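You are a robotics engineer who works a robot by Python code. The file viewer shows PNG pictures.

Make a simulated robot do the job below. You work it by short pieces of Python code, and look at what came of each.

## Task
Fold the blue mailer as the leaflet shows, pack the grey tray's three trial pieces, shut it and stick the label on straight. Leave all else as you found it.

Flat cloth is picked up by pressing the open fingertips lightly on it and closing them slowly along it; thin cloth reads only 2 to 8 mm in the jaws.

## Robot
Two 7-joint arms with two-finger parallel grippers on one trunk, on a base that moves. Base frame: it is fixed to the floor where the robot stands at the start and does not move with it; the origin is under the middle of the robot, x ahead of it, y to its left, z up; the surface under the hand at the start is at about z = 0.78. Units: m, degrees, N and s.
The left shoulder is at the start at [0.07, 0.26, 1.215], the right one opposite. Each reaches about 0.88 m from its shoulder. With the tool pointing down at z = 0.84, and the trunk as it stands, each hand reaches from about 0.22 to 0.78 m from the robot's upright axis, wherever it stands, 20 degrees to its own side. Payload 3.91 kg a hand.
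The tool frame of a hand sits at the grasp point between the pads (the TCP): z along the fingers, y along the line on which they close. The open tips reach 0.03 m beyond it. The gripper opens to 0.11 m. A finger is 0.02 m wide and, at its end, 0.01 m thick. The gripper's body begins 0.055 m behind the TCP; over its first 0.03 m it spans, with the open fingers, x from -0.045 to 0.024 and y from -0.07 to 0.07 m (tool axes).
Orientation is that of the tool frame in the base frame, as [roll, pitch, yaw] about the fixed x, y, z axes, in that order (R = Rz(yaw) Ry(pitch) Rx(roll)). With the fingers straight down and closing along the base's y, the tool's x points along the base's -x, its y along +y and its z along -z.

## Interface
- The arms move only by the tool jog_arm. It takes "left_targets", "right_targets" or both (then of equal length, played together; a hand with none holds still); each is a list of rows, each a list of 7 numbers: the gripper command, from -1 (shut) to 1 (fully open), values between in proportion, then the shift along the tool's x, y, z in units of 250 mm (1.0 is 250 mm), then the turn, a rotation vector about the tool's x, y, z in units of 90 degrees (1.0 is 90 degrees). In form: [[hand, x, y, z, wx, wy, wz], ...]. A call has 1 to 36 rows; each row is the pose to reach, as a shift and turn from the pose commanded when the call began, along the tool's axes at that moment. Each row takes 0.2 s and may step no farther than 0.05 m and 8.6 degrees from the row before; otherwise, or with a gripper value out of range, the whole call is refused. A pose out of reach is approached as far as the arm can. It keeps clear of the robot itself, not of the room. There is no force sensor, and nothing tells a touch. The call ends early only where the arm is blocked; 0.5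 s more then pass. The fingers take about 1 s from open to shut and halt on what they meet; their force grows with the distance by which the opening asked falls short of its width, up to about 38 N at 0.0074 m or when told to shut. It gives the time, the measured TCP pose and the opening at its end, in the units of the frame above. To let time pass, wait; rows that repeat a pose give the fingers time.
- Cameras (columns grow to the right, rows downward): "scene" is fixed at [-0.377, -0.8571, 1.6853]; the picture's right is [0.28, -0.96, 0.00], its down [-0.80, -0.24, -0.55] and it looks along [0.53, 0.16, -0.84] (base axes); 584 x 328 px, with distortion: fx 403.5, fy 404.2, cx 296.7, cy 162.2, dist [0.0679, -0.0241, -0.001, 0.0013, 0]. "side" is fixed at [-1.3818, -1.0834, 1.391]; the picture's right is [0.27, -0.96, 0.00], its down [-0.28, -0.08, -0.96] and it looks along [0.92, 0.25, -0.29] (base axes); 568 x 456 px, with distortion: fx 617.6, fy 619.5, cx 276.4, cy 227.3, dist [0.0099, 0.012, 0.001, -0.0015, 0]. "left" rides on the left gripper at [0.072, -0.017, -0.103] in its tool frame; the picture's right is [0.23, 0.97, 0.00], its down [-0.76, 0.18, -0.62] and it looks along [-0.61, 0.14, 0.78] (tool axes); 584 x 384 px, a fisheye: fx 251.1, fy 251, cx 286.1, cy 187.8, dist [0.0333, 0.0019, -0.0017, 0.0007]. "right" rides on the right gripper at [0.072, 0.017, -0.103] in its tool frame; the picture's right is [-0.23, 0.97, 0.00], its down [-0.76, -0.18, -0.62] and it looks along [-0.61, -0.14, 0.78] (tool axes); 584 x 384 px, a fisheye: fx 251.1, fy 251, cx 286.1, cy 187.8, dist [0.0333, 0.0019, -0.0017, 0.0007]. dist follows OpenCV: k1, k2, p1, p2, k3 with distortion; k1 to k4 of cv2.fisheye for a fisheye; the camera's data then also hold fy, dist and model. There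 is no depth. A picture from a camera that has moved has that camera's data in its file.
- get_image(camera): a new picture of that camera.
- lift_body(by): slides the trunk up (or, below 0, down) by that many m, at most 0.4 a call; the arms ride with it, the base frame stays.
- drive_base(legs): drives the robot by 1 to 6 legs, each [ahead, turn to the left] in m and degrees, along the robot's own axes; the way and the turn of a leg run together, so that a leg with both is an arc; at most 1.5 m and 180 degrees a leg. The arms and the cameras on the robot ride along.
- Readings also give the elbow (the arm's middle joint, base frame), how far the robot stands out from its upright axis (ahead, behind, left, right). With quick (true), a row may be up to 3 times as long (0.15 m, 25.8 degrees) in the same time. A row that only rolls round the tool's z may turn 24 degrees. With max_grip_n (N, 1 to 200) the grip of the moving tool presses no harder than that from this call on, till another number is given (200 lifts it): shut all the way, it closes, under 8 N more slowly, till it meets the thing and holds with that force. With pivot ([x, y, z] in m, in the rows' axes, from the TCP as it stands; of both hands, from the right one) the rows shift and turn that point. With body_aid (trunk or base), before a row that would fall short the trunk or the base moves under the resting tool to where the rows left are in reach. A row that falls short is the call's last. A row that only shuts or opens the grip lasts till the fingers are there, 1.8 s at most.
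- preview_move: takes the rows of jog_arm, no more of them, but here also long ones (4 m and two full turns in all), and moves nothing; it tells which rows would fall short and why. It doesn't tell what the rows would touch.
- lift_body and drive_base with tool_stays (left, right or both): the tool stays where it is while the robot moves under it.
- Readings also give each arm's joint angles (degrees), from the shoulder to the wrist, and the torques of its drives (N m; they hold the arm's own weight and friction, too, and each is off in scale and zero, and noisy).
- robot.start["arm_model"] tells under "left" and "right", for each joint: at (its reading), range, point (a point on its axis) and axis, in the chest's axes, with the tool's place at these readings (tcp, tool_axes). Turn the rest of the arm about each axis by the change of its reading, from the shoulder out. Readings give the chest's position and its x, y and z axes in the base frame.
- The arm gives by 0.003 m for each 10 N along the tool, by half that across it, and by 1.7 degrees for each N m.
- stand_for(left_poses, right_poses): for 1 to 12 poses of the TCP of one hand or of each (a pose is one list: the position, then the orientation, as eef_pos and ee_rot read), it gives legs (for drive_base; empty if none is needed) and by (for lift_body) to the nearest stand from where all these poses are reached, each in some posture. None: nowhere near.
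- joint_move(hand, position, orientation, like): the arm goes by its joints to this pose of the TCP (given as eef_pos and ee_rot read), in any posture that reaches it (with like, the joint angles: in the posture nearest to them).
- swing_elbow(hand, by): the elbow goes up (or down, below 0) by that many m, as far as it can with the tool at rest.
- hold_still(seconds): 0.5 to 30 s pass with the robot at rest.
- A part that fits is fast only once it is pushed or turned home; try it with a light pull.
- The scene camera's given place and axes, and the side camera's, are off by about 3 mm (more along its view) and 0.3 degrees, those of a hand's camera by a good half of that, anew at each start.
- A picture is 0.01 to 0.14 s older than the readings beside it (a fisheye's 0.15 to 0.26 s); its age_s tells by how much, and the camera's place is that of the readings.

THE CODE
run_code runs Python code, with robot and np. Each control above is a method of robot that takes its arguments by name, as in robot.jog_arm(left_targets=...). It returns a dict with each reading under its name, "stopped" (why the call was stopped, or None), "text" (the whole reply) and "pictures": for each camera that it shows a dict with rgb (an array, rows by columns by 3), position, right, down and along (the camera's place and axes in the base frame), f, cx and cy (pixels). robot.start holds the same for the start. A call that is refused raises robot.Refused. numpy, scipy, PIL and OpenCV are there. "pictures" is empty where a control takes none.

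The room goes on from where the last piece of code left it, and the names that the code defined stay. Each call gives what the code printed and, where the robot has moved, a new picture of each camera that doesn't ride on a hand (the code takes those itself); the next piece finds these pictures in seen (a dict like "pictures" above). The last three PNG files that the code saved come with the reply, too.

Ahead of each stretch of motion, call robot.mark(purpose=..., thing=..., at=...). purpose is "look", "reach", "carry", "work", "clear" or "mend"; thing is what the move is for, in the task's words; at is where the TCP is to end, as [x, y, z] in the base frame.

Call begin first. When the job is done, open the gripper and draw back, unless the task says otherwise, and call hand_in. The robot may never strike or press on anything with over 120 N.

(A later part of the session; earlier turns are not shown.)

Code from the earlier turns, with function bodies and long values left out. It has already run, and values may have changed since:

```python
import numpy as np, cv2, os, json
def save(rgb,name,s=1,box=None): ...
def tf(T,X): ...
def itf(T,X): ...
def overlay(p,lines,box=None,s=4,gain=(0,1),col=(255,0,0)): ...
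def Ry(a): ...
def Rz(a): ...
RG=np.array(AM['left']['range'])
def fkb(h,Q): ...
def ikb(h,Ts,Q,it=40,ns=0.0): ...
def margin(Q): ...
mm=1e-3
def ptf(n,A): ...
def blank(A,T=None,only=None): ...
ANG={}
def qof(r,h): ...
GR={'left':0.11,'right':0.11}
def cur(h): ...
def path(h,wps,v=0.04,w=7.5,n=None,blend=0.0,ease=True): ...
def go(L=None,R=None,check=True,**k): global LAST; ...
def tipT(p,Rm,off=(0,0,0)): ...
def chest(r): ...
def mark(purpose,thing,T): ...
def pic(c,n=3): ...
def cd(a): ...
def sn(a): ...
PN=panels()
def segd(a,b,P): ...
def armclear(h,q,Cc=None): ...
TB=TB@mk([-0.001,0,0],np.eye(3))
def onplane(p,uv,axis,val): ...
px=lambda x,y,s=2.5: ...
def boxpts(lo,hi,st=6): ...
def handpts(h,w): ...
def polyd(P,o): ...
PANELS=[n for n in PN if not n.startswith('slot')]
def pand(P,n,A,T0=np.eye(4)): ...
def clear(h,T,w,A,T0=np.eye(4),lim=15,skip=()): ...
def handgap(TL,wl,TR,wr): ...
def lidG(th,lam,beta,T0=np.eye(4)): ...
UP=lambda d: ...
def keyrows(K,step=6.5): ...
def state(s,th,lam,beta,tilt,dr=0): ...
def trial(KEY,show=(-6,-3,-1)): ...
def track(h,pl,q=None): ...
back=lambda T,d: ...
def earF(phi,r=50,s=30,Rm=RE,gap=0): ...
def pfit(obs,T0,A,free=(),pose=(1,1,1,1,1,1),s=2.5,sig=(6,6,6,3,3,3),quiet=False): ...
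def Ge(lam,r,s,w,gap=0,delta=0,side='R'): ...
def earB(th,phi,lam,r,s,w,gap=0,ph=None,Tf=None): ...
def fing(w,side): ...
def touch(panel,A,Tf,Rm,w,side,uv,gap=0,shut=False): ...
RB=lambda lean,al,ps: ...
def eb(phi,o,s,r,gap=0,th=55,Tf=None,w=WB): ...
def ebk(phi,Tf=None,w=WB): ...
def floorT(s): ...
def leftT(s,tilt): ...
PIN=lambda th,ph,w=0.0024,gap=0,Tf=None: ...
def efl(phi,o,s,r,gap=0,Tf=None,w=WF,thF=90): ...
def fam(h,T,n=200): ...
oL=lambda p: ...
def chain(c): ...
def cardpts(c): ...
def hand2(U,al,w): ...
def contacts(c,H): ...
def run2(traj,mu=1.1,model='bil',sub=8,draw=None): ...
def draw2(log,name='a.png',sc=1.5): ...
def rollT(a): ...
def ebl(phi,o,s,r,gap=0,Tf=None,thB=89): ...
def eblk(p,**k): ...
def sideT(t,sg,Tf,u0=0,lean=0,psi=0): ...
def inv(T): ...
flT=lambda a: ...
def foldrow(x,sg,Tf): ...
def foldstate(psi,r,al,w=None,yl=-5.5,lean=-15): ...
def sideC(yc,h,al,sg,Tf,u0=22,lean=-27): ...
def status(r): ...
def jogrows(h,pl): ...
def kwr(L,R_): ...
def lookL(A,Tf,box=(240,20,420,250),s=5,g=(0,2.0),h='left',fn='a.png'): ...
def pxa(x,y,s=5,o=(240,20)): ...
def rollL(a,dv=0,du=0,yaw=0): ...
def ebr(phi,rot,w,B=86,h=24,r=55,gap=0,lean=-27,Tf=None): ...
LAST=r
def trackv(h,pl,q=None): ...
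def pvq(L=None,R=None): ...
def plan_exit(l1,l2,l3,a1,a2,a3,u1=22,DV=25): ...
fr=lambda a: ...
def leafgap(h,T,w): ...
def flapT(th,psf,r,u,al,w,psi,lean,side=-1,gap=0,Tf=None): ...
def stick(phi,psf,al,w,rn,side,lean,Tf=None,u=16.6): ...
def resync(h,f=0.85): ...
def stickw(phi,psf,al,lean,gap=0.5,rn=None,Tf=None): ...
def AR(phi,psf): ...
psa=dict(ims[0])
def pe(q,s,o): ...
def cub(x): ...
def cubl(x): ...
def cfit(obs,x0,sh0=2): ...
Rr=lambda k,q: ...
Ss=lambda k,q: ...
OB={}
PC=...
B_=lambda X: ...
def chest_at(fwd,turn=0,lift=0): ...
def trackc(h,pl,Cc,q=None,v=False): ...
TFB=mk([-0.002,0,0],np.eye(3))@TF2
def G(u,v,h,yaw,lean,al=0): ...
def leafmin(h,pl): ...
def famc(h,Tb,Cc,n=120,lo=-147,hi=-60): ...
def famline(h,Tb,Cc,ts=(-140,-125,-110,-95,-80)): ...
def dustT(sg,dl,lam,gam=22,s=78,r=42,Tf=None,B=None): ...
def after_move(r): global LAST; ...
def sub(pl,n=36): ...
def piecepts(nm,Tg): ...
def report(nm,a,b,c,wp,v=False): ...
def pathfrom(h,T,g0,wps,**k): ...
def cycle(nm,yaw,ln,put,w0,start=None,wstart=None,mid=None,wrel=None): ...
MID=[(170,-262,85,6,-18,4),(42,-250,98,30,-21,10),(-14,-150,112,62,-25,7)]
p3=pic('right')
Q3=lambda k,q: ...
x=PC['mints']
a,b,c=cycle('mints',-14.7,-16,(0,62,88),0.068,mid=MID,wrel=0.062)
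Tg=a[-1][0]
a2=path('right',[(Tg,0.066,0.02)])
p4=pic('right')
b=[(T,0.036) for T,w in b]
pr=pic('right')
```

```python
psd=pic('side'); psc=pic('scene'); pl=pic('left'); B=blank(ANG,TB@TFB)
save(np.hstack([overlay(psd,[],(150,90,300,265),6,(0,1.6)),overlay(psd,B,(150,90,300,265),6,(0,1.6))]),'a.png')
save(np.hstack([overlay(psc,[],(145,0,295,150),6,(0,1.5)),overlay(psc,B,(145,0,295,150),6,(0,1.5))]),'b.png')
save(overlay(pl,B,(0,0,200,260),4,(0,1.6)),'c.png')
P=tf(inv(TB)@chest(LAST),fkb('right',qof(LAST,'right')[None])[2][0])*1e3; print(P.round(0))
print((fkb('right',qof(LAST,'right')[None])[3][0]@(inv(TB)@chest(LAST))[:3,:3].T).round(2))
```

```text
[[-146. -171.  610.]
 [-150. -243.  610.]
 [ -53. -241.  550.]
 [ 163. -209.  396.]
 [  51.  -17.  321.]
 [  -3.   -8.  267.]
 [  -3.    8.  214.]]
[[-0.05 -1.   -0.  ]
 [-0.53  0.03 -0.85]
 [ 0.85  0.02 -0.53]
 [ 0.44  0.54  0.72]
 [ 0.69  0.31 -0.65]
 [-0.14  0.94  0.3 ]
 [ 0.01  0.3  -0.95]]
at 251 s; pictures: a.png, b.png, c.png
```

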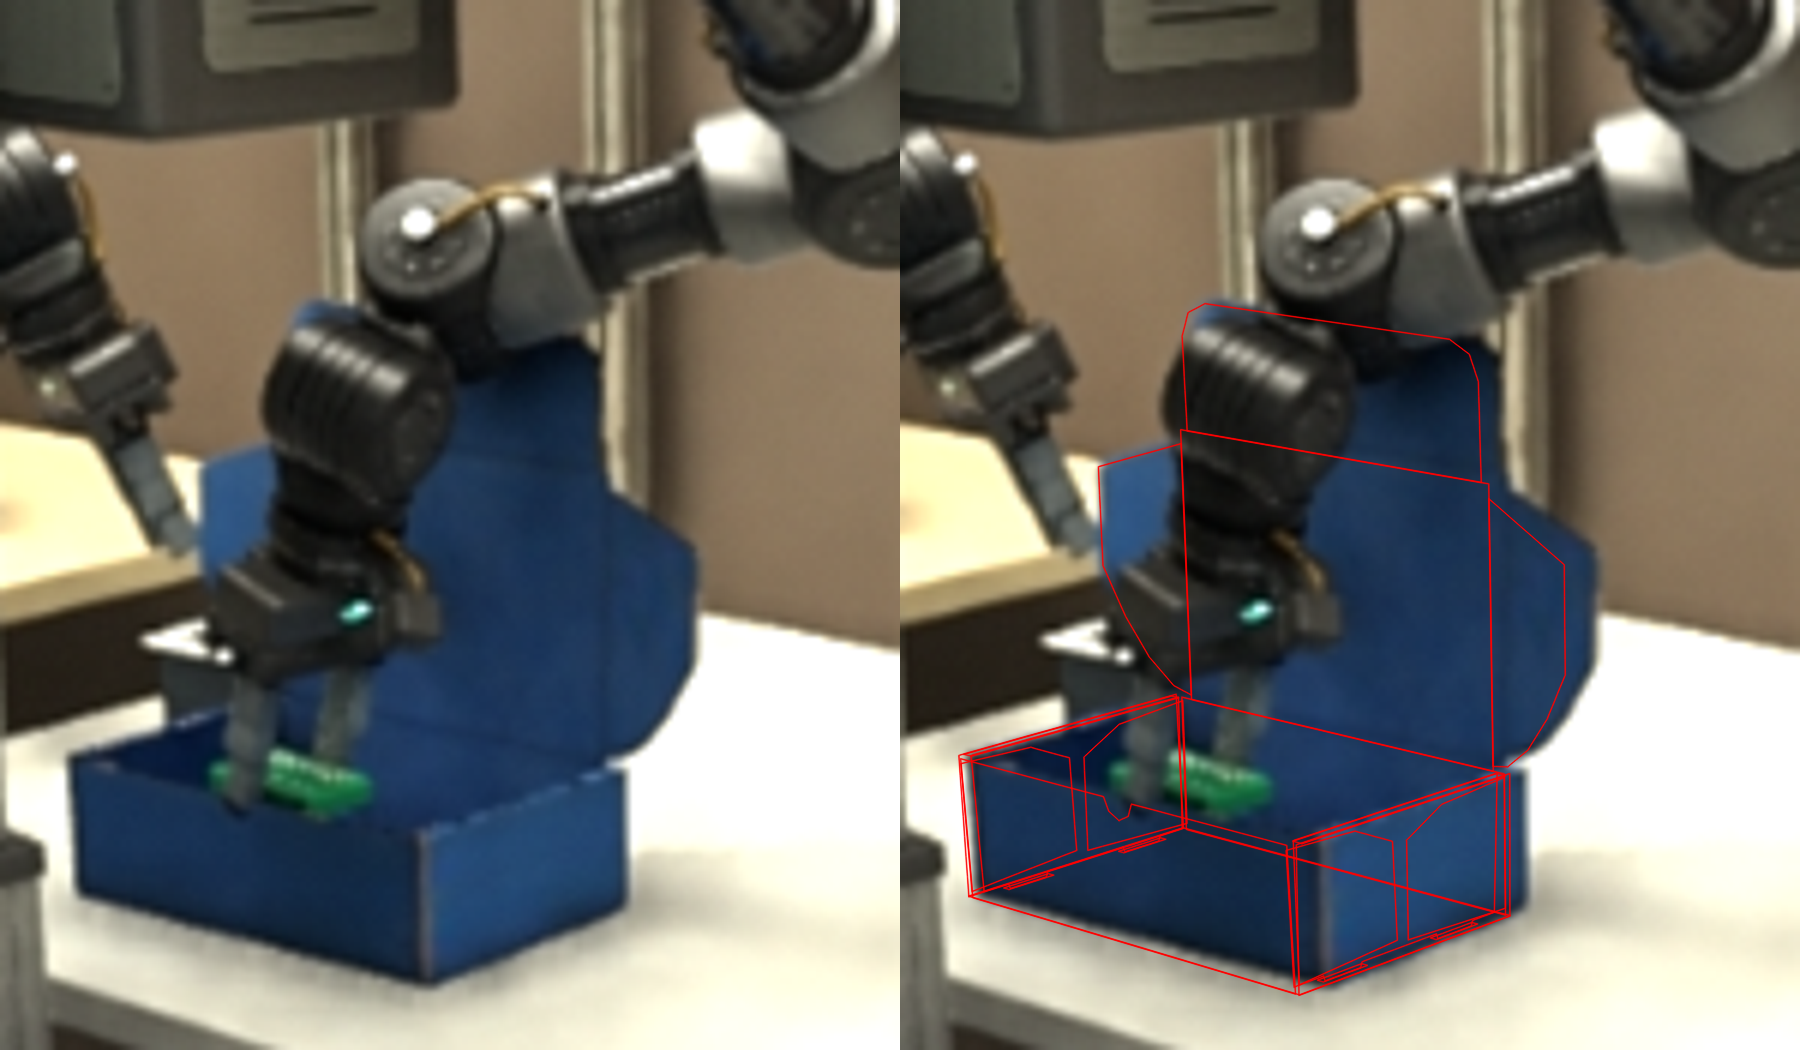

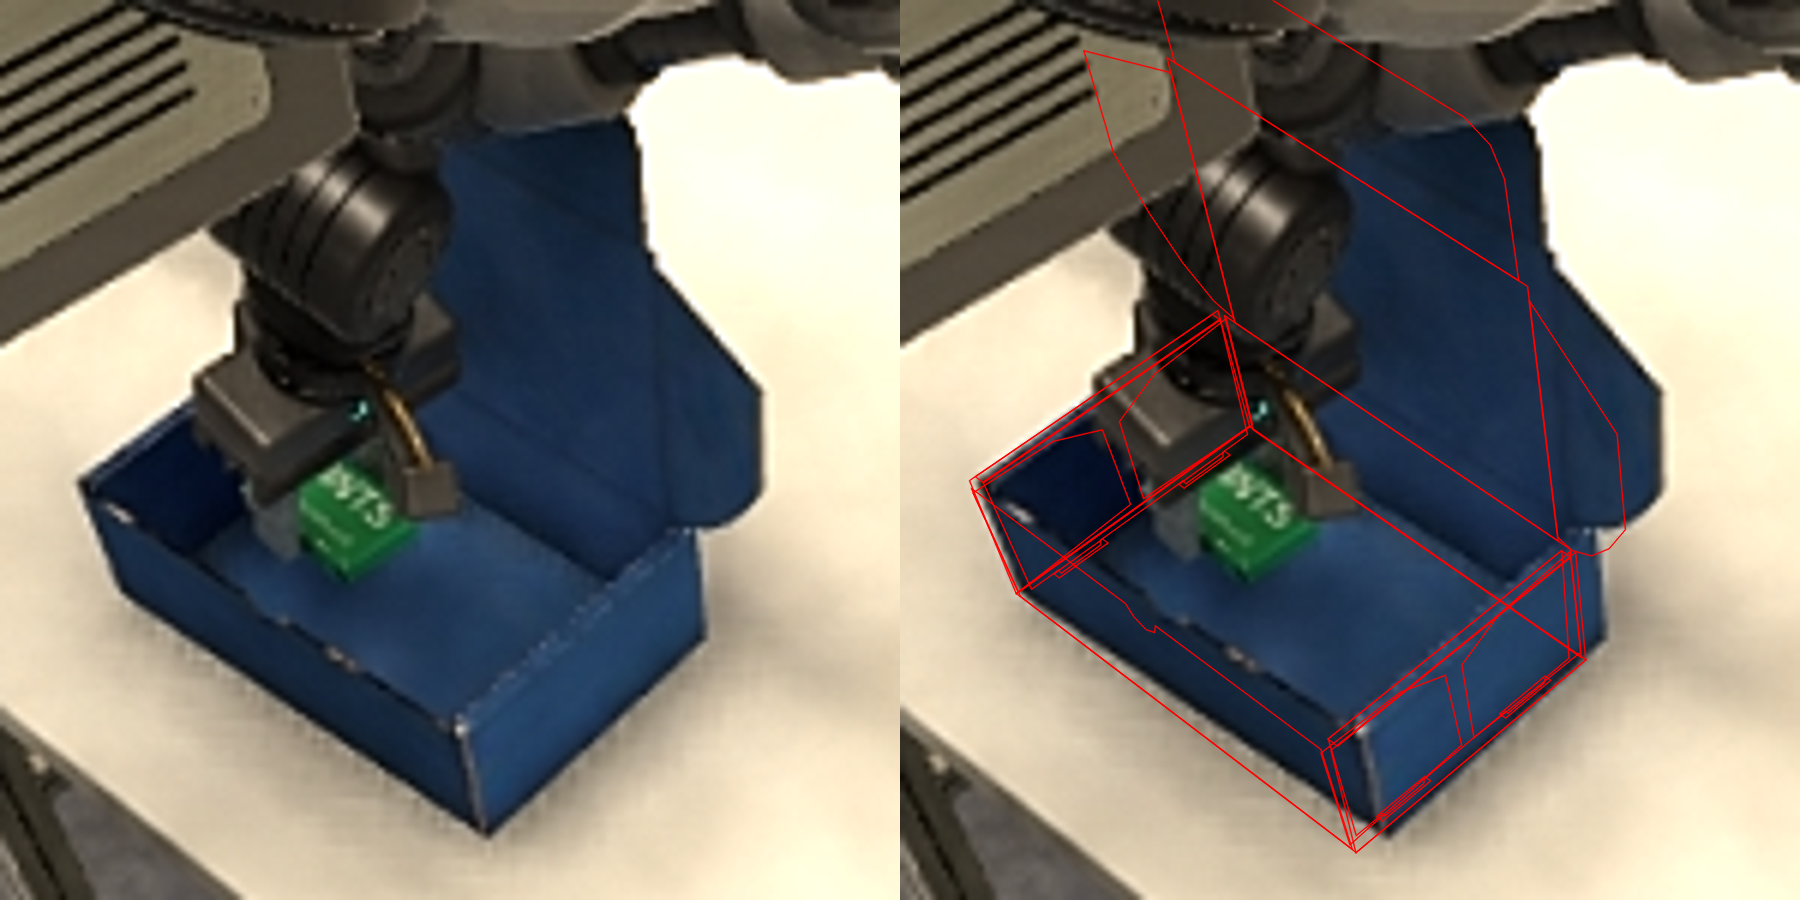

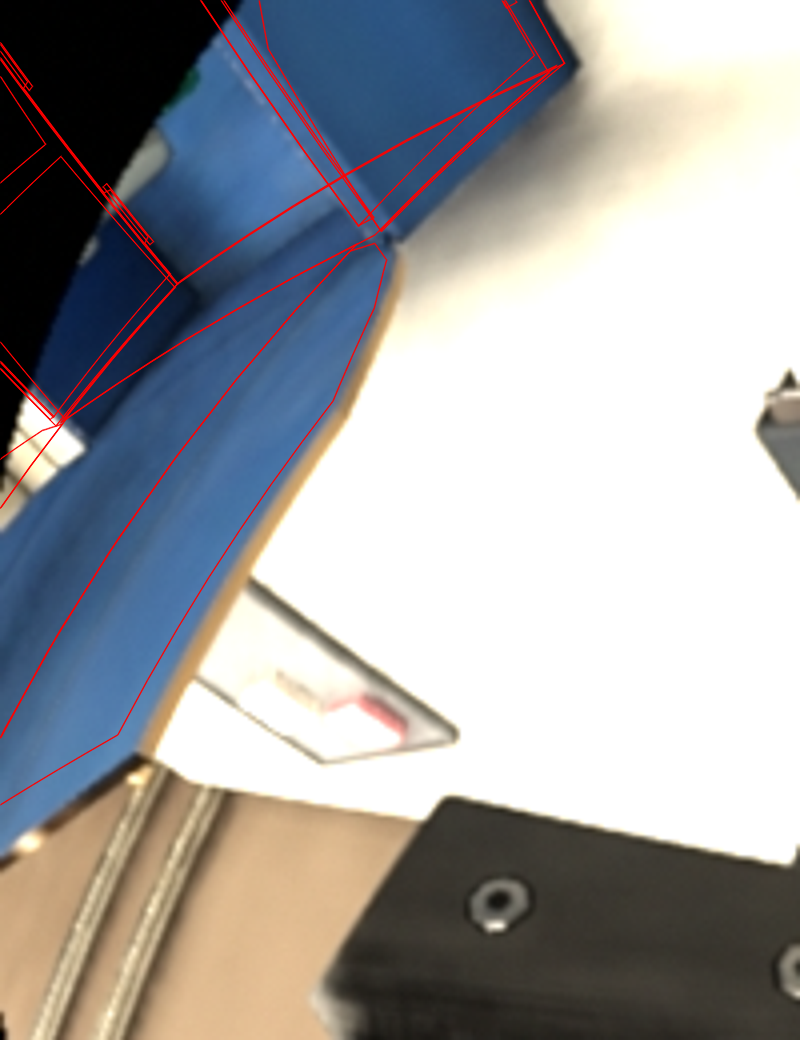

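```python
S6=(150,90); C6=(145,0)
obs=[(psd,'oR',(-76.5,-120,0.3),(430,985),6,S6),(psd,'oR',(76.5,-120,0.3),(627,905),6,S6),(psd,'oL',(-76.5,120,0.3),(78,893),6,S6),(psd,'oR',(-76.5,-196,0.3),(428,838),6,S6),(psd,'dR',(271,-175.3),(695,548),6,S6),(psd,'dL',(271,175.3),(203,467),6,S6),(psd,'dR',(292,-109.5),(610,490),6,S6),
(psc,'oR',(-76.5,-120,0.3),(488,835),6,C6),(psc,'oR',(76.5,-120,0.3),(706,638),6,C6),(psc,'oL',(-76.5,120,0.3),(125,595),6,C6),(psc,'oL',(-76.5,196,0.3),(80,482),6,C6),(psc,'dR',(271,-175.3),(762,392),6,C6),(psc,'dR',(292,-109.5),(655,268),6,C6),
(pr,'base',(76.5,112),(548,415)),(pr,'F',(-152,-10),(1040,160)),(pr,'F',(-152,10),(1037,265)),(pl,'oL',(76.5,120,0.3),(580,65),4),(pl,'dL',(271,175.3),(140,752),4)]
TFB,A1=pfit(obs,TFB,dict(ANG),('lid','F','dR'),pose=(1,1,0,0,0,1),sig=(20,20,6,3,3,10))
ANG.update(lid=A1['lid'],dR=round(A1['dR']),F=min(A1['F'],90)); print((TFB[:3,3]*1e3).round(1),np.degrees(np.arctan2(TFB[1,0],TFB[0,0])).round(1))
def panelpts(A,Tf,names=('lid','tuck','dL','dR'),d=0.008):
    out=[]
    for n in names:
        Pn=PN[n][1]; g=np.stack(np.meshgrid(np.arange(Pn[:,0].min(),Pn[:,0].max()+d,d),np.arange(Pn[:,1].min(),Pn[:,1].max()+d,d)),-1).reshape(-1,2); g=np.c_[g,np.full(len(g),0.0015)]
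        g=np.vstack([g[polyd(g,Pn)<0]]+[np.linspace(Pn[i],Pn[i+1],12) for i in range(len(Pn)-1)]); out.append(tf(TB@Tf@ptf(n,A),g))
    return np.vstack(out)
def armd(h,q,PTS,Cc=None):
    Cc=chest(LAST) if Cc is None else Cc
    x,Rm,Ps,As=fkb(h,np.array(q,float)[None]); P=tf(Cc,Ps[0]); A=As[0]@Cc[:3,:3].T
    caps=[(P[1],P[3],.055),(P[3]-A[3]*.04,P[3]+A[3]*.04,.055),(P[3],P[4],.045),(P[4]-A[4]*.03,P[4]+A[4]*.03,.048),(P[5]-A[5]*.03,P[5]+A[5]*.03,.04)]
    return min(segd(a,b,PTS)-r_ for a,b,r_ in caps)
LIDP=panelpts(ANG,TFB); print('now',round(armd('right',qof(LAST,'right'),LIDP)*1e3))
def famall(h,Tb,Cc=None,n=400):
    Cc=chest(LAST) if Cc is None else Cc; Ci=np.linalg.inv(Cc)@TB; rs=np.random.RandomState(1)
    Q=RG.mean(1)+(RG[:,1]-RG[:,0])/2*rs.uniform(-.95,.95,(n,7)); Q[:,2]=rs.uniform(-147,10,n); Q[:,0]=rs.uniform(-40,110,n)
    Q,e=ikb(h,np.tile(Ci@Tb,(n,1,1)),Q,50,0); Q=Q[(e<1e-3)&(Q[:,2]<15)]; Q=Q[np.argsort(Q[:,2])]; keep=[]
    for q in Q:
        if all(np.abs(q-k).max()>13 for k in keep): keep.append(q)
    for q in keep: print('   ',q.round(0),'m',round(margin(q)),'elbow',B_(tf(Cc,fkb(h,q[None])[2][0])[3]),'lid',round(armd(h,q,LIDP,Cc)*1e3),'leaf',round(armclear(h,q,Cc)*1e3))
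print('here'); famall('right',cur('right')); print('placed'); famall('right',TFB@G(0,60,7.8,88,-16))
```

```text
shift [ 9.1 -1.1  0. ] rot [-0.  -0.   2.6] sd [1.2 0.7 0.  0.  0.  0.4] {'lid': (-0.7, 0.8), 'F': (87.4, 1.0), 'dR': (7.5, 3.0)}
res px [ 0.8  0.6  0.4  0.3  1.2  0.7  0.6  0.9  0.7  0.5  0.6  0.7  1.4 11.7
  0.2  5.3  1.1  1.2]
[ 9.9 20.7  0. ] 2.8
now -26
here
    [  73.  -21. -147.  111.  -27.  -41.  116.] m 0 elbow [ 183. -109.  485.] lid -13 leaf 277
    [  64.   -9. -132.  111.  -43.  -44.  106.] m 14 elbow [ 177. -179.  426.] lid -23 leaf 186
    [  54.   -1. -119.  110.  -54.  -48.   98.] m 22 elbow [ 150. -223.  377.] lid -28 leaf 127
    [  44.    4. -104.  109.  -65.  -52.   91.] m 19 elbow [ 107. -252.  330.] lid -31 leaf 101
    [ 33.   6. -90. 108. -76. -57.  84.] m 8 elbow [  58. -263.  292.] lid -31 leaf 96
    [  -3.   -1.  -73.  107.   84.  -92. -101.] m 0 elbow [-159. -206.  232.] lid 48 leaf 211
    [ -7.  -0. -69. 108.  69. -90. -92.] m 15 elbow [-181. -211.  233.] lid 53 leaf 221
    [ -9.   1. -64. 110.  55. -90. -82.] m 24 elbow [-196. -216.  234.] lid 55 leaf 228
    [-12.   1. -60. 111.  41. -89. -73.] m 24 elbow [-210. -219.  236.] lid 50 leaf 236
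    [-14.   1. -55. 111.  26. -89. -63.] m 24 elbow [-222. -219.  238.] lid 45 leaf 245
    [-15.   0. -51. 112.  13. -88. -55.] m 23 elbow [-230. -217.  240.] lid 41 leaf 254
    [-17.  -1. -46. 112.  -1. -88. -46.] m 22 elbow [-237. -212.  242.] lid 37 leaf 262
    [-18.  -3. -39. 111. -23. -89. -31.] m 20 elbow [-241. -200.  244.] lid 32 leaf 274
    [-18.  -5. -34. 111. -38. -89. -22.] m 18 elbow [-241. -188.  245.] lid 29 leaf 281
    [-18.  -8. -28. 109. -57. -90.  -9.] m 15 elbow [-235. -171.  247.] lid 27 leaf 289
    [-17. -11. -23. 108. -73. -91.   2.] m 11 elbow [-228. -152.  250.] lid 26 leaf 284
placed
    [  66.  -20. -147.   98.  -27.  -34.  106.] m 0 elbow [ 166. -111.  445.] lid -30 leaf 251
    [  59.  -11. -133.   97.  -37.  -38.   94.] m 12 elbow [ 157. -165.  400.] lid -35 leaf 183
    [  50.   -4. -120.   97.  -46.  -43.   84.] m 19 elbow [ 132. -207.  357.] lid -37 leaf 134
    [  41.    2. -106.   96.  -54.  -49.   73.] m 25 elbow [  92. -236.  317.] lid -39 leaf 117
    [ 31.   4. -93.  95. -60. -55.  63.] m 24 elbow [  47. -250.  285.] lid -35 leaf 109
    [ 21.   5. -78.  94. -64. -61.  52.] m 20 elbow [  -6. -254.  258.] lid -28 leaf 109
    [ 11.   4. -65.  94. -65. -68.  38.] m 19 elbow [ -62. -246.  240.] lid -14 leaf 130
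    [  4.   2. -55.  94. -62. -73.  25.] m 22 elbow [-103. -236.  233.] lid 2 leaf 156
    [ -1.   1. -50.  95. -55. -77.  12.] m 24 elbow [-136. -226.  231.] lid 13 leaf 180
    [-16.  -7. -50.  98.  31. -80. -78.] m 16 elbow [-228. -168.  246.] lid 38 leaf 282
    [-15.  -5. -49.  99.  16. -81. -64.] m 18 elbow [-223. -184.  242.] lid 31 leaf 267
    [-17. -10. -49.  97.  43. -79. -92.] m 13 elbow [-232. -149.  252.] lid 40 leaf 298
    [-14.  -3. -48.  99.   2. -81. -50.] m 20 elbow [-216. -196.  239.] lid 24 leaf 254
    [ -18.  -14.  -47.   96.   53.  -77. -105.] m 9 elbow [-237. -125.  260.] lid 33 leaf 320
    [ -5.  -0. -47.  97. -45. -79.  -2.] m 23 elbow [-162. -219.  231.] lid 13 leaf 202
    [-12.  -2. -46.  99. -13. -81. -36.] m 21 elbow [-205. -204.  236.] lid 19 leaf 242
    [-10.  -1. -46.  98. -27. -81. -23.] m 22 elbow [-192. -210.  234.] lid 16 leaf 228
    [ -20.  -19.  -42.   95.   61.  -74. -119.] m 4 elbow [-242.  -95.  273.] lid 27 leaf 348
at 251 s; pictures: none, as the robot has not moved
```

```python
def qat(h,Tb,q3,Cc=None,seed=None):
    Cc=chest(LAST) if Cc is None else Cc; Ci=np.linalg.inv(Cc)@TB; rs=np.random.RandomState(0); n=60
    Q=(np.array([50,10,-115,100,-45,-45,100.]) if seed is None else seed)+rs.uniform(-1,1,(n,7))*np.array([25,15,30,10,20,20,25])
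    Q,e=ikb(h,np.tile(Ci@Tb,(n,1,1)),np.clip(Q,RG[:,0],RG[:,1]),35,0); Q=Q[e<1e-3]
    return Q[np.abs(Q[:,2]-q3).argmin()] if len(Q) else None
for yaw in(88,65,45):
    for pu in(0,-30):
        s='yaw %d u %d: '%(yaw,pu)
        for pv_ in(55,10,-25,-60):
            T=TFB@G(pu,pv_,7.8,yaw,-16); q=qat('right',T,-120)
            s+=' v%d: lid %d m%d q3 %d |'%(pv_,armd('right',q,LIDP)*1e3,margin(q),q[2]) if q is not None else ' -- |'
        print(s)
for tilt in(10,20):
    for pv_ in(55,10,-25):
        T=TFB@tipT([-20,pv_,12],Ry(-tilt)@Rz(88)@RB(-16,0,0)); q=qat('right',T,-120); print('tilt',tilt,pv_,q.round(0),round(armd('right',q,LIDP)*1e3))
```

```text
yaw 88 u 0:  v55: lid -38 m20 q3 -120 | v10: lid -37 m27 q3 -119 | v-25: lid -32 m26 q3 -120 | v-60: lid -8 m26 q3 -120 |
yaw 88 u -30:  v55: lid -14 m20 q3 -119 | v10: lid -11 m27 q3 -119 | v-25: lid -9 m26 q3 -120 | v-60: lid 0 m27 q3 -119 |
yaw 65 u 0:  v55: lid -19 m19 q3 -119 | v10: lid -17 m26 q3 -119 | v-25: lid -16 m27 q3 -119 | v-60: lid -4 m27 q3 -119 |
yaw 65 u -30:  v55: lid -1 m19 q3 -119 | v10: lid 10 m26 q3 -120 | v-25: lid 11 m26 q3 -120 | v-60: lid 15 m27 q3 -119 |
yaw 45 u 0:  v55: lid -12 m15 q3 -120 | v10: lid -3 m23 q3 -119 | v-25: lid -2 m26 q3 -120 | v-60: lid 3 m27 q3 -119 |
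yaw 45 u -30:  v55: lid 1 m15 q3 -120 | v10: lid 16 m23 q3 -119 | v-25: lid 25 m27 q3 -119 | v-60: lid 27 m27 q3 -119 |
tilt 10 55 [  44.   -2. -120.  102.  -46.  -62.   80.] 4
tilt 10 10 [  44.    6. -120.  107.  -39.  -63.   72.] 15
tilt 10 -25 [  43.   13. -120.  111.  -32.  -64.   62.] 19
tilt 20 55 [  40.    0. -125.  103.  -23.  -75.   58.] 39
tilt 20 10 [  45.    4. -133.  108.  -11.  -75.   55.] 53
tilt 20 -25 [  49.    5. -143.  112.    2.  -74.   51.] 56
at 251 s; pictures: none, as the robot has not moved
```

```python
def rect(u,v,yaw,L,W):
    c=np.array([[-1,-1],[1,-1],[1,1],[-1,1],[-1,-1]])*[L/2,W/2]; return np.c_[c@Rz(yaw)[:2,:2].T+[u,v],np.zeros(5)]
def rd(a,b):
    da=np.vstack([np.linspace(a[i],a[i+1],20) for i in range(4)]); db=np.vstack([np.linspace(b[i],b[i+1],20) for i in range(4)])
    return min(polyd(da*mm,b*mm).min(),polyd(db*mm,a*mm).min())*1e3
DIM={'mints':(74,47.2),'soap':(40,70),'vit':(45,93)}
def layout(Lo):
    Rs={n:rect(*Lo[n],*DIM[n]) for n in Lo}; done=[]
    for n in Lo:
        u,v,yaw=Lo[n]; T=TFB@G(u,v,7.8,yaw,-16); q=qat('right',T,-120); w=DIM[n][1]+10
        fs=[rect(*(np.array([u,v])+s*(w/2+5)*np.array([-sn(yaw),cd(yaw)])),yaw,20,10) for s in(1,-1)]
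        print(n,'u',Rs[n][:,0].min().round(),Rs[n][:,0].max().round(),'v',Rs[n][:,1].min().round(),Rs[n][:,1].max().round(),'gaps',[(round(rd(Rs[n],Rs[m])),round(min(rd(f,Rs[m]) for f in fs))) for m in done],'lid',round(armd('right',q,LIDP)*1e3),'m',round(margin(q)),clear('right',T,w*mm,ANG,TFB,lim=12,skip=('base',)).replace('table','t'))
        done.append(n)
layout({'mints':(-19,60,50),'soap':(-14,-10,62),'vit':(-7,-65,75)}); print()
layout({'mints':(-20,64,35),'soap':(-15,-6,65),'vit':(-9,-61,72)}); print()
layout({'mints':(-20,68,22),'soap':(-15,-2,66),'vit':(-9,-59,70)})
```

```text
mints u -61.0 23.0 v 16.0 104.0 gaps [] lid -6 m 15 f+/t:5 f+/F:8.1 f-/t:5 body/F:4.4
soap u -54.0 26.0 v -44.0 24.0 gaps [(-2, 12)] lid -2 m 27 f+/t:5 f+/F:3.7 f-/t:5 body/F:4.4
vit u -58.0 44.0 v -99.0 -31.0 gaps [(52, 65), (1, 27)] lid -4 m 28 f+/t:5 f+/F:1.4 f-/t:5 f-/eBR:6.2 f-/oR:9.1 f-/sR:3.5 f-/iR:1.9 body/F:6.8 body/eBR:10.6 body/oR:3.7 body/sR:1.8 body/iR:3.6

mints u -64.0 24.0 v 23.0 105.0 gaps [] lid -3 m 10 f+/t:5 f+/F:9.8 f+/iL:11.5 f-/t:5 body/F:4.4
soap u -55.0 25.0 v -39.0 27.0 gaps [(-3, 10)] lid -3 m 27 f+/t:5 f+/F:2.8 f-/t:5 body/F:4.4
vit u -60.0 42.0 v -97.0 -25.0 gaps [(50, 62), (4, 24)] lid -3 m 28 f+/t:5 f+/F:-1.2 f-/t:5 f-/eBR:7.4 f-/oR:10.2 f-/sR:4.7 f-/iR:3 body/F:7.2 body/eBR:10.8 body/oR:3.7 body/sR:1.8 body/iR:3.6

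mints u -63.0 23.0 v 32.0 104.0 gaps [] lid 2 m 0 f+/t:5 f+/eFL:8.3 f+/oL:11.9 f+/sL:11.4 f+/iL:4.5 f-/t:5 body/F:4.3 body/sL:11.4 body/iL:11.7
soap u -55.0 25.0 v -35.0 31.0 gaps [(4, 9)] lid -4 m 27 f+/t:5 f+/F:3.3 f-/t:5 body/F:4.4
vit u -60.0 42.0 v -96.0 -22.0 gaps [(54, 63), (7, 23)] lid -2 m 27 f+/t:5 f+/F:-1.2 f-/t:5 f-/eBR:7.6 f-/oR:10.4 f-/sR:4.9 f-/iR:3.2 body/F:7.2 body/eBR:11.5 body/oR:3.8 body/sR:1.8 body/iR:3.6
at 251 s; pictures: none, as the robot has not moved
```

```python
print(MID)
pl,pr,psd,psc=pic('left'),pic('right'),pic('side'),pic('scene')
B=blank(ANG,TB@TFB)
save(overlay(pr,B,None,2.2),'a.png'); save(overlay(psc,[],None,2.4),'b.png'); save(overlay(psd,[],(60,80,420,330),3.5),'c.png')
```

```text
[(170, -262, 85, 6, -18, 4), (42, -250, 98, 30, -21, 10), (-14, -150, 112, 62, -25, 7)]
at 251 s; pictures: a.png, b.png, c.png
```

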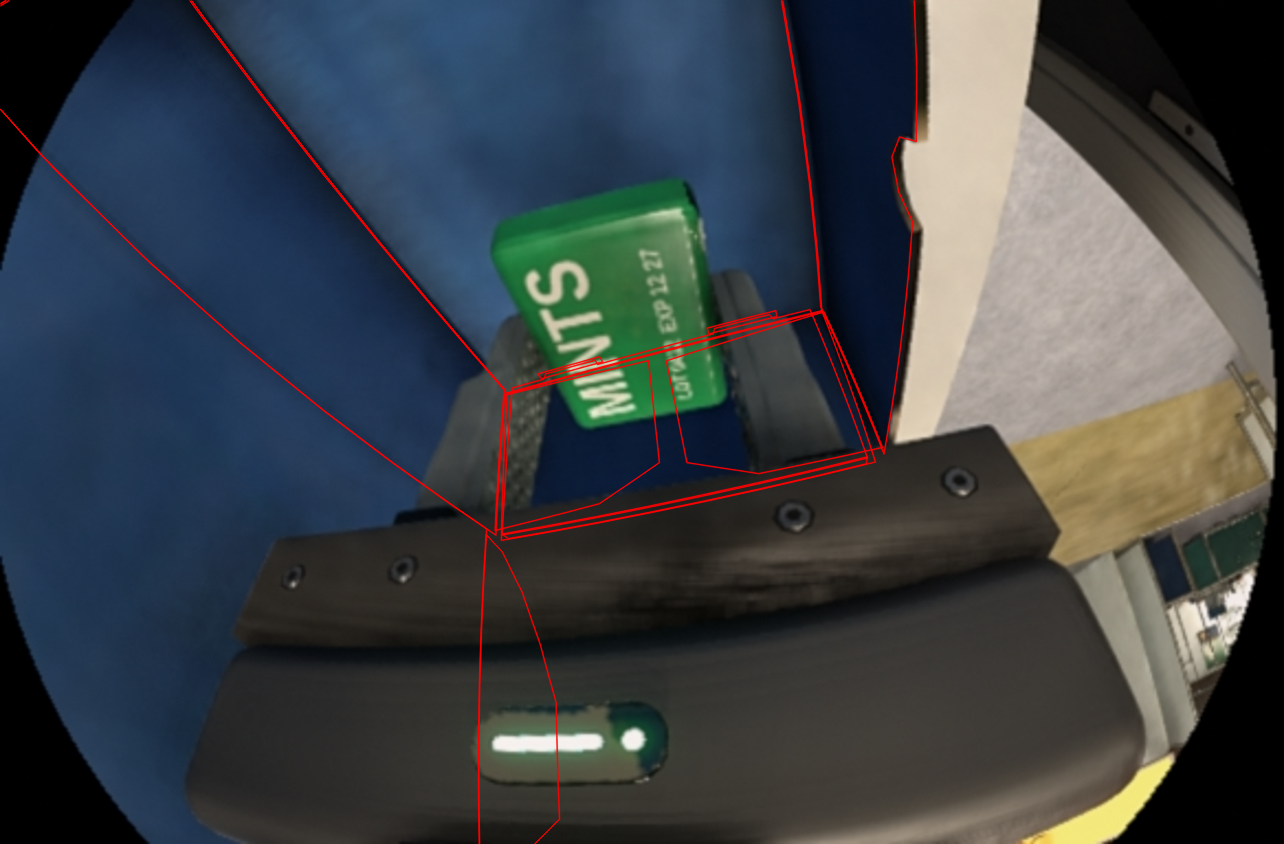

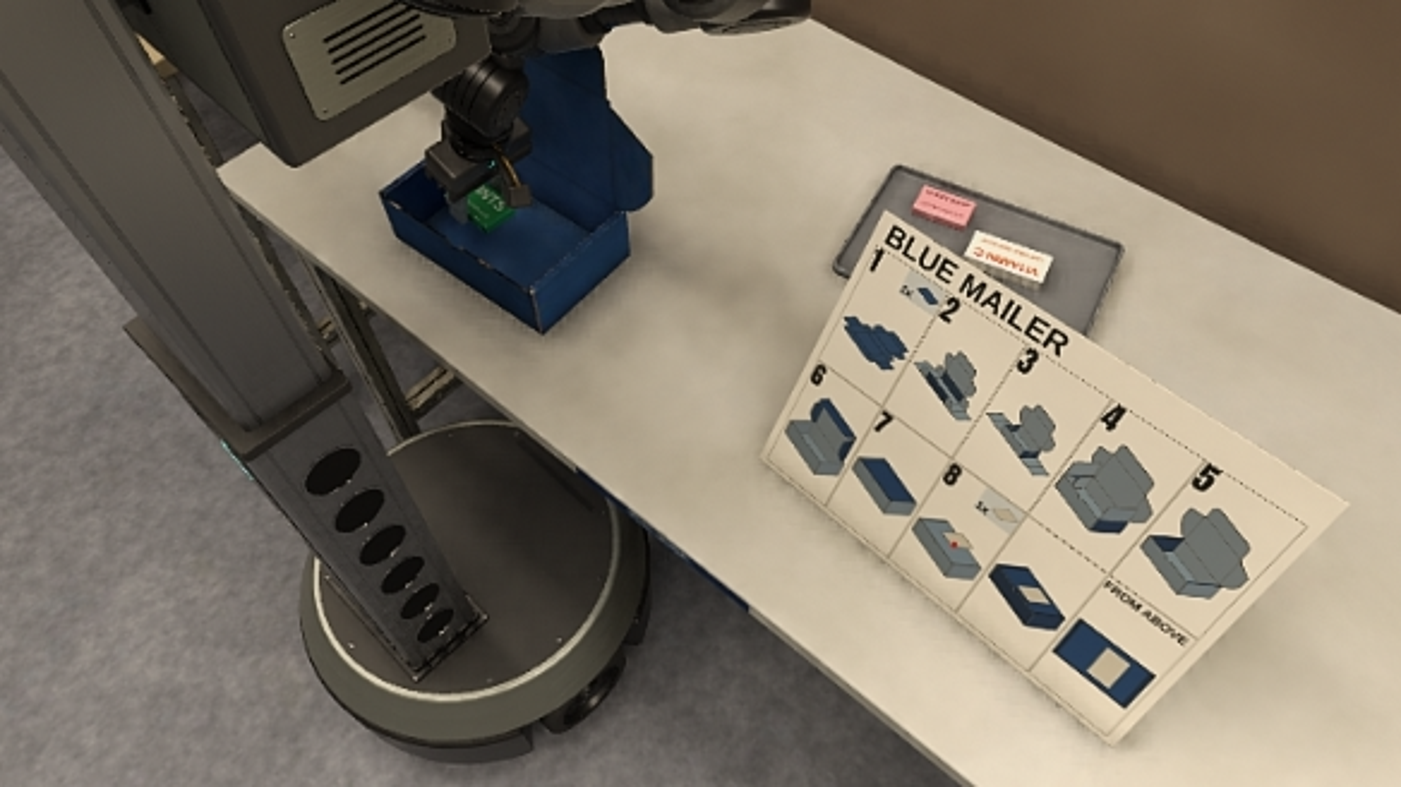

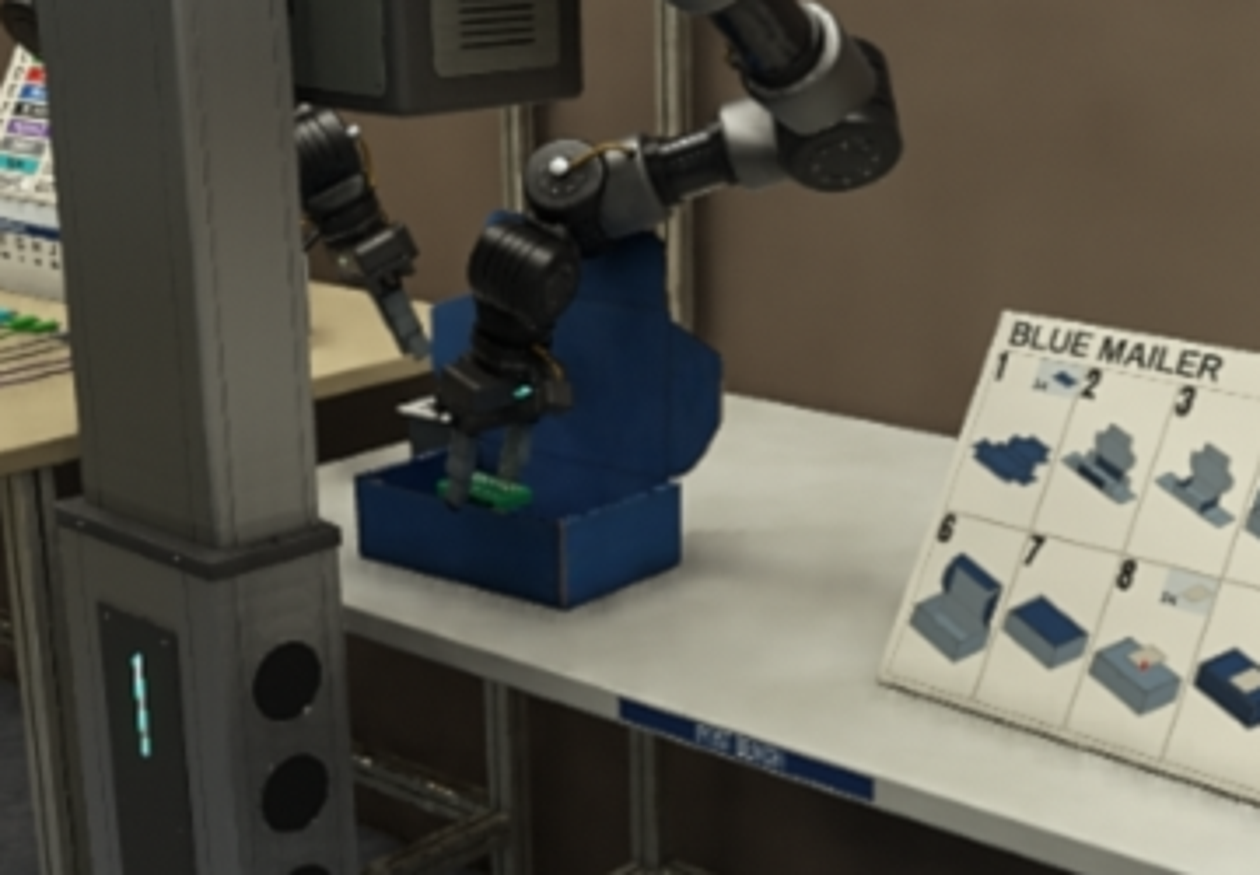

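```python
Cc=chest(LAST)
print('now',round(armd('right',qof(LAST,'right'),LIDP)*1e3))
def famrep(T):
    Q=famc('right',T,Cc,n=200,lo=-147,hi=-20)
    for q in Q[np.unique(np.linspace(0,len(Q)-1,8).round().astype(int))]:
        P=tf(inv(TB)@Cc,fkb('right',q[None])[2][0])*1e3
        print('  ',q.round(0),'m',round(margin(q)),'lid',round(armd('right',q,LIDP)*1e3),'elbow',P[3].round(0),'wr',P[4].round(0),P[5].round(0))
for put in [(-19,55,50),(-10,60,70),(-5,-40,70),(-5,-50,85)]:
    print(put); famrep(TFB@G(put[0],put[1],7.8,put[2],-16))
print('cur'); famrep(cur('right'))
```

```text
now -26
(-19, 55, 50)
   [  59.  -23. -144.   99.  -46.  -49.  154.] m 0 lid 12 elbow [138. -93. 412.] wr [ -6.  40. 283.] [-48.  26. 219.]
   [  49.  -11. -128.   99.  -54.  -56.  138.] m 12 lid -8 elbow [ 121. -159.  357.] wr [  7.  28. 274.] [-48.  26. 219.]
   [  43.   -5. -118.   98.  -57.  -61.  128.] m 18 lid -2 elbow [  98. -192.  326.] wr [ 12.  18. 267.] [-48.  26. 219.]
   [  38.   -2. -111.   98.  -58.  -64.  120.] m 21 lid 9 elbow [  77. -212.  307.] wr [ 14.  10. 261.] [-48.  26. 219.]
   [  31.    2. -101.   98.  -57.  -69.  107.] m 25 lid 14 elbow [  40. -236.  281.] wr [ 14.  -5. 252.] [-49.  26. 219.]
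   [ 24.   5. -94.  99. -52. -73.  93.] m 28 lid 23 elbow [   4. -253.  263.] wr [  9. -20. 242.] [-49.  26. 219.]
   [ 15.   9. -85. 101. -34. -77.  65.] m 32 lid 53 elbow [ -53. -274.  244.] wr [-15. -43. 227.] [-49.  26. 219.]
   [ -3.   6. -79. 100.  37. -77. -14.] m 29 lid 81 elbow [-163. -250.  230.] wr [-109.  -22.  216.] [-49.  26. 219.]
(-10, 60, 70)
   [  64.  -23. -147.  100.  -33.  -42.  128.] m 0 lid -2 elbow [154. -97. 434.] wr [ 22.  24. 284.] [-21.  22. 219.]
   [  54.  -10. -130.   99.  -43.  -48.  113.] m 13 lid -16 elbow [ 141. -167.  377.] wr [ 32.  13. 276.] [-21.  22. 219.]
   [  51.   -7. -126.   98.  -46.  -50.  109.] m 16 lid -19 elbow [ 132. -183.  362.] wr [ 34.  10. 273.] [-21.  22. 219.]
   [  47.   -4. -119.   98.  -49.  -52.  103.] m 19 lid -16 elbow [ 115. -204.  340.] wr [ 36.   4. 269.] [-21.  22. 219.]
   [  44.   -2. -115.   98.  -51.  -54.   99.] m 21 lid -13 elbow [ 103. -215.  328.] wr [ 37.   1. 266.] [-21.  22. 219.]
   [  40.    0. -110.   98.  -53.  -56.   94.] m 23 lid -12 elbow [  87. -227.  313.] wr [ 38.  -4. 262.] [-21.  22. 219.]
   [  33.    3. -100.   97.  -55.  -60.   85.] m 26 lid -10 elbow [  52. -245.  288.] wr [ 38. -14. 254.] [-21.  22. 219.]
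   [ -6.   5. -62. 101.  -3. -78. -11.] m 28 lid 45 elbow [-177. -247.  231.] wr [-57. -46. 214.] [-21.  22. 219.]
(-5, -40, 70)
   [  63.   -4. -147.  110.  -23.  -50.  109.] m 0 lid -18 elbow [ 177. -217.  417.] wr [ 44. -89. 273.] [-11. -77. 219.]
   [  59.    3. -138.  110.  -29.  -51.  103.] m 9 lid -17 elbow [ 163. -256.  394.] wr [ 45. -96. 270.] [-11. -77. 219.]
   [  54.    8. -130.  110.  -34.  -53.   97.] m 17 lid -13 elbow [ 144. -286.  372.] wr [  45. -101.  267.] [-11. -77. 219.]
   [  51.   10. -126.  110.  -36.  -53.   93.] m 21 lid -10 elbow [ 131. -300.  361.] wr [  46. -105.  265.] [-11. -77. 219.]
   [  47.   13. -120.  109.  -39.  -55.   89.] m 27 lid -8 elbow [ 112. -318.  345.] wr [  45. -109.  262.] [-11. -77. 219.]
   [  44.   16. -114.  109.  -42.  -56.   85.] m 33 lid -8 elbow [  93. -331.  332.] wr [  45. -113.  259.] [-11. -77. 219.]
   [  39.   18. -107.  109.  -45.  -57.   80.] m 35 lid -8 elbow [  71. -342.  317.] wr [  44. -118.  256.] [-11. -77. 219.]
   [ 25.  21. -88. 109. -51. -62.  67.] m 33 lid -4 elbow [   1. -359.  281.] wr [  38. -130.  247.] [-11. -77. 219.]
(-5, -50, 85)
   [  65.   -1. -147.  110.  -20.  -44.   90.] m 0 lid -21 elbow [ 181. -238.  424.] wr [  58. -107.  273.] [  5. -90. 219.]
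   [  62.    2. -143.  110.  -23.  -44.   87.] m 4 lid -18 elbow [ 175. -257.  413.] wr [  58. -110.  272.] [  5. -90. 219.]
   [  58.    8. -134.  110.  -29.  -45.   82.] m 13 lid -12 elbow [ 157. -289.  391.] wr [  59. -115.  269.] [  5. -90. 219.]
   [  55.   11. -129.  110.  -33.  -46.   79.] m 18 lid -9 elbow [ 145. -305.  378.] wr [  59. -117.  268.] [  5. -90. 219.]
   [  51.   14. -123.  109.  -37.  -48.   75.] m 24 lid -10 elbow [ 127. -323.  362.] wr [  59. -121.  265.] [  5. -90. 219.]
   [  48.   16. -118.  109.  -40.  -48.   72.] m 29 lid -11 elbow [ 113. -334.  351.] wr [  59. -123.  264.] [  5. -90. 219.]
   [  43.   18. -111.  109.  -44.  -50.   68.] m 35 lid -13 elbow [  91. -347.  335.] wr [  59. -127.  261.] [  5. -90. 219.]
   [ 29.  22. -89. 108. -55. -55.  57.] m 29 lid -16 elbow [  20. -365.  293.] wr [  56. -137.  253.] [  5. -90. 219.]
cur
   [  73.  -21. -147.  111.  -27.  -41.  116.] m 0 lid -13 elbow [ 183. -109.  485.] wr [ 41.  -6. 330.] [ -4.  -8. 267.]
   [  67.  -13. -137.  111.  -37.  -43.  109.] m 10 lid -20 elbow [ 182. -157.  447.] wr [ 46. -10. 327.] [ -4.  -8. 267.]
   [  62.   -7. -129.  110.  -45.  -45.  105.] m 16 lid -24 elbow [ 173. -188.  417.] wr [ 49. -13. 324.] [ -4.  -8. 267.]
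   [  59.   -5. -125.  110.  -48.  -46.  102.] m 18 lid -25 elbow [ 166. -202.  402.] wr [ 50. -15. 322.] [ -4.  -8. 267.]
   [  56.   -2. -120.  110.  -53.  -47.   99.] m 21 lid -27 elbow [ 154. -218.  383.] wr [ 52. -17. 320.] [ -4.  -8. 267.]
   [  52.    0. -115.  109.  -57.  -49.   96.] m 23 lid -29 elbow [ 141. -231.  365.] wr [ 54. -19. 318.] [ -4.  -8. 267.]
   [  44.    4. -105.  109.  -65.  -52.   91.] m 19 lid -31 elbow [ 109. -251.  332.] wr [ 57. -23. 313.] [ -4.  -8. 267.]
   [-15.   0. -51. 112.  14. -88. -56.] m 23 lid 42 elbow [-230. -218.  240.] wr [-70. -47. 256.] [ -4.  -8. 267.]
at 251 s; pictures: none, as the robot has not moved
```

```python
def trk(h,pl,PTS=None,Cc=None,q=None,v=True,w=None,A=None,Tf=None,Pp=None,lim=12,skip=('base',)):
    Cc=chest(LAST) if Cc is None else Cc; PTS=LIDP if PTS is None else PTS
    q=qof(LAST,h) if q is None else np.array(q,float); Ci=np.linalg.inv(Cc)@TB
    A=ANG if A is None else A; Tf=TFB if Tf is None else Tf
    for T,g in pl:
        Q,e=ikb(h,(Ci@T)[None],q[None],12,0.03)
        if e[0]>1e-3: Q,e=ikb(h,(Ci@T)[None],q[None],25,0)
        q=Q[0]
        if v:
            s='' if Pp is None else 'piece %d'%round(min(pand(tf(T,Pp),n,A,Tf).min() for n in PANELS if n!='base')*1e3)
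            print(' ',(T[:3,3]*1e3).round(0),q.round(0),'e',round(e[0]*1e3,1),'m',round(margin(q)),'lid',round(armd(h,q,PTS,Cc)*1e3),'leaf',round(armclear(h,q,Cc)*1e3),s,clear(h,T,g if w is None else w,A,Tf,lim=lim,skip=skip).replace('table','t'))
    return q
print(GR, (inv(TFB)@cur('right')).round(3))
x=PC['mints']
# the mints in the tool frame
Tc=cur('right')
for put in [(-19,55,50),(-16,55,45),(-16,52,40)]:
    Tp=TFB@G(put[0],put[1],7.8,put[2],-16)
    Cm=np.array(list(cub([0,0,0,73.7,47.1,13.2,3]).values()))*mm; Cm=np.vstack([Cm,(Cm[:,None]+Cm[None]).reshape(-1,3)/2])
    Pm=itf(G(0,0,7.8,0,-16),Cm)
    pa=path('right',[(TFB@G(put[0]-3,put[1]-8,52,put[2]+12,-19),None),(TFB@G(put[0],put[1],32,put[2],-16),None),(Tp,None,0.02)],blend=.45,w=7.5)
    print(put); trk('right',pa,w=0.047,Pp=Pm); print(pvq(None,pa))
```

```text
{'left': np.float64(0.03), 'right': 0.036} [[-0.089 -0.996  0.028 -0.01 ]
 [-0.951  0.093  0.295  0.028]
 [-0.296 -0.    -0.955  0.085]
 [ 0.     0.     0.     1.   ]]
(-19, 55, 50)
  [-4. 50. 85.] [  56.   -4. -123.  110.  -51.  -49.  105.] e 0.0 m 19 lid -21 leaf 143 piece 34 
  [-10.  53.  83.] [  54.   -4. -122.  110.  -54.  -53.  112.] e 0.0 m 19 lid -10 leaf 138 piece 29 
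  [-15.  56.  81.] [  51.   -4. -120.  110.  -58.  -58.  120.] e 0.0 m 19 lid 3 leaf 137 piece 22 
  [-18.  60.  75.] [  47.   -5. -118.  108.  -63.  -61.  128.] e 0.0 m 18 lid 3 leaf 142 piece 18 
  [-17.  66.  64.] [  44.   -6. -115.  103.  -67.  -62.  134.] e 0.0 m 17 lid 0 leaf 152 piece 15 
  [-17.  68.  46.] [  42.   -5. -116.  100.  -62.  -62.  130.] e 0.0 m 18 lid -1 leaf 150 piece 14 
  [-17.  68.  37.] [  42.   -5. -117.   98.  -57.  -62.  126.] e 0.0 m 18 lid 0 leaf 146 piece 14 f+/t:5 f+/F:12 f-/t:5 body/F:4.4
every row is in reach
(-16, 55, 45)
  [-3. 50. 85.] [  57.   -4. -123.  110.  -51.  -48.  105.] e 0.0 m 19 lid -22 leaf 143 piece 34 
  [-7. 52. 84.] [  54.   -4. -121.  110.  -54.  -52.  112.] e 0.0 m 19 lid -13 leaf 139 piece 30 
  [-11.  55.  82.] [  51.   -4. -120.  110.  -58.  -57.  119.] e 0.0 m 19 lid -2 leaf 137 piece 26 
  [-15.  57.  81.] [  48.   -4. -118.  109.  -62.  -60.  128.] e 0.0 m 19 lid 5 leaf 139 piece 22 
  [-16.  62.  74.] [  45.   -5. -115.  106.  -68.  -63.  136.] e 0.0 m 16 lid 4 leaf 147 piece 19 
  [-15.  67.  63.] [  42.   -6. -113.  102.  -71.  -64.  140.] e 0.0 m 13 lid 1 leaf 157 piece 16 
  [-14.  69.  46.] [  41.   -5. -114.   99.  -65.  -64.  136.] e 0.0 m 18 lid 1 leaf 154 piece 15 
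  [-14.  69.  37.] [  40.   -5. -115.   97.  -60.  -63.  131.] e 0.0 m 18 lid 2 leaf 150 piece 15 f+/t:5 f-/t:5 body/F:4.3
every row is in reach
(-16, 52, 40)
  [-3. 49. 85.] [  57.   -4. -123.  110.  -51.  -48.  104.] e 0.0 m 19 lid -22 leaf 143 piece 35 
  [-6. 51. 84.] [  54.   -3. -121.  110.  -54.  -52.  111.] e 0.0 m 20 lid -14 leaf 138 piece 31 
  [-9. 52. 83.] [  52.   -4. -120.  110.  -58.  -56.  119.] e 0.0 m 19 lid -5 leaf 136 piece 28 
  [-13.  54.  82.] [  49.   -4. -118.  110.  -62.  -60.  127.] e 0.0 m 19 lid 5 leaf 137 piece 24 
  [-16.  55.  80.] [  46.   -4. -116.  109.  -68.  -63.  136.] e 0.0 m 16 lid 7 leaf 141 piece 19 
  [-16.  60.  73.] [  43.   -5. -113.  106.  -73.  -65.  144.] e 0.0 m 11 lid 5 leaf 151 piece 18 
  [-15.  65.  62.] [  40.   -6. -111.  101.  -75.  -66.  147.] e 0.0 m 9 lid 4 leaf 162 piece 18 
  [-15.  66.  46.] [  39.   -5. -112.   98.  -68.  -66.  142.] e 0.0 m 16 lid 5 leaf 157 piece 17 
  [-15.  66.  37.] [  39.   -5. -113.   97.  -63.  -66.  137.] e 0.0 m 18 lid 6 leaf 152 piece 17 f+/t:5 f-/t:5 body/F:4.3
every row is in reach
at 251 s; pictures: scene, side
```

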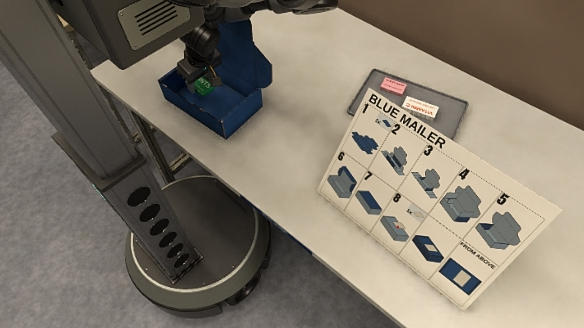

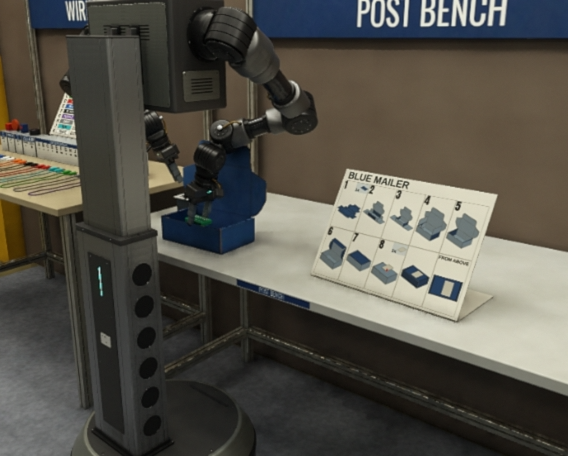

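```python
put=(-16,57,48); TPm=TFB@G(put[0],put[1],8.3,put[2],-16)
pa=path('right',[(TFB@G(put[0]-3,put[1]-9,54,put[2]+12,-19),None),(TFB@G(put[0],put[1],32,put[2],-16),None),(TPm,None,0.02)],blend=.45,w=7.5)
mark('carry','mints',TPm)
r=go(None,pa)
if not r['stopped']:
    pr=pic('right'); save(overlay(pr,blank(ANG,TB@TFB),None,2.2),'a.png')
    psd=pic('side'); save(overlay(psd,[],(110,100,330,300),5),'c.png')
```

```text
preview: every row is in reach
t 253.5 stopped None chest z 1.3899
  left cmd [136.9 304.4 151.5] err [-1.9  1.8 -0.1] rot [-0.   0.2  0.3] w 0.0304 q [ 28.  66. -74. 130. -33. -47.  96.]
  right cmd [-14.1  70.4  37.1] err [2.6 0.6 0.4] rot [ 0.2 -0.1 -0. ] w 0.0472 q [  45.   -8. -121.   98.  -56.  -60.  134.]
at 254 s; pictures: scene, side, a.png, c.png
```

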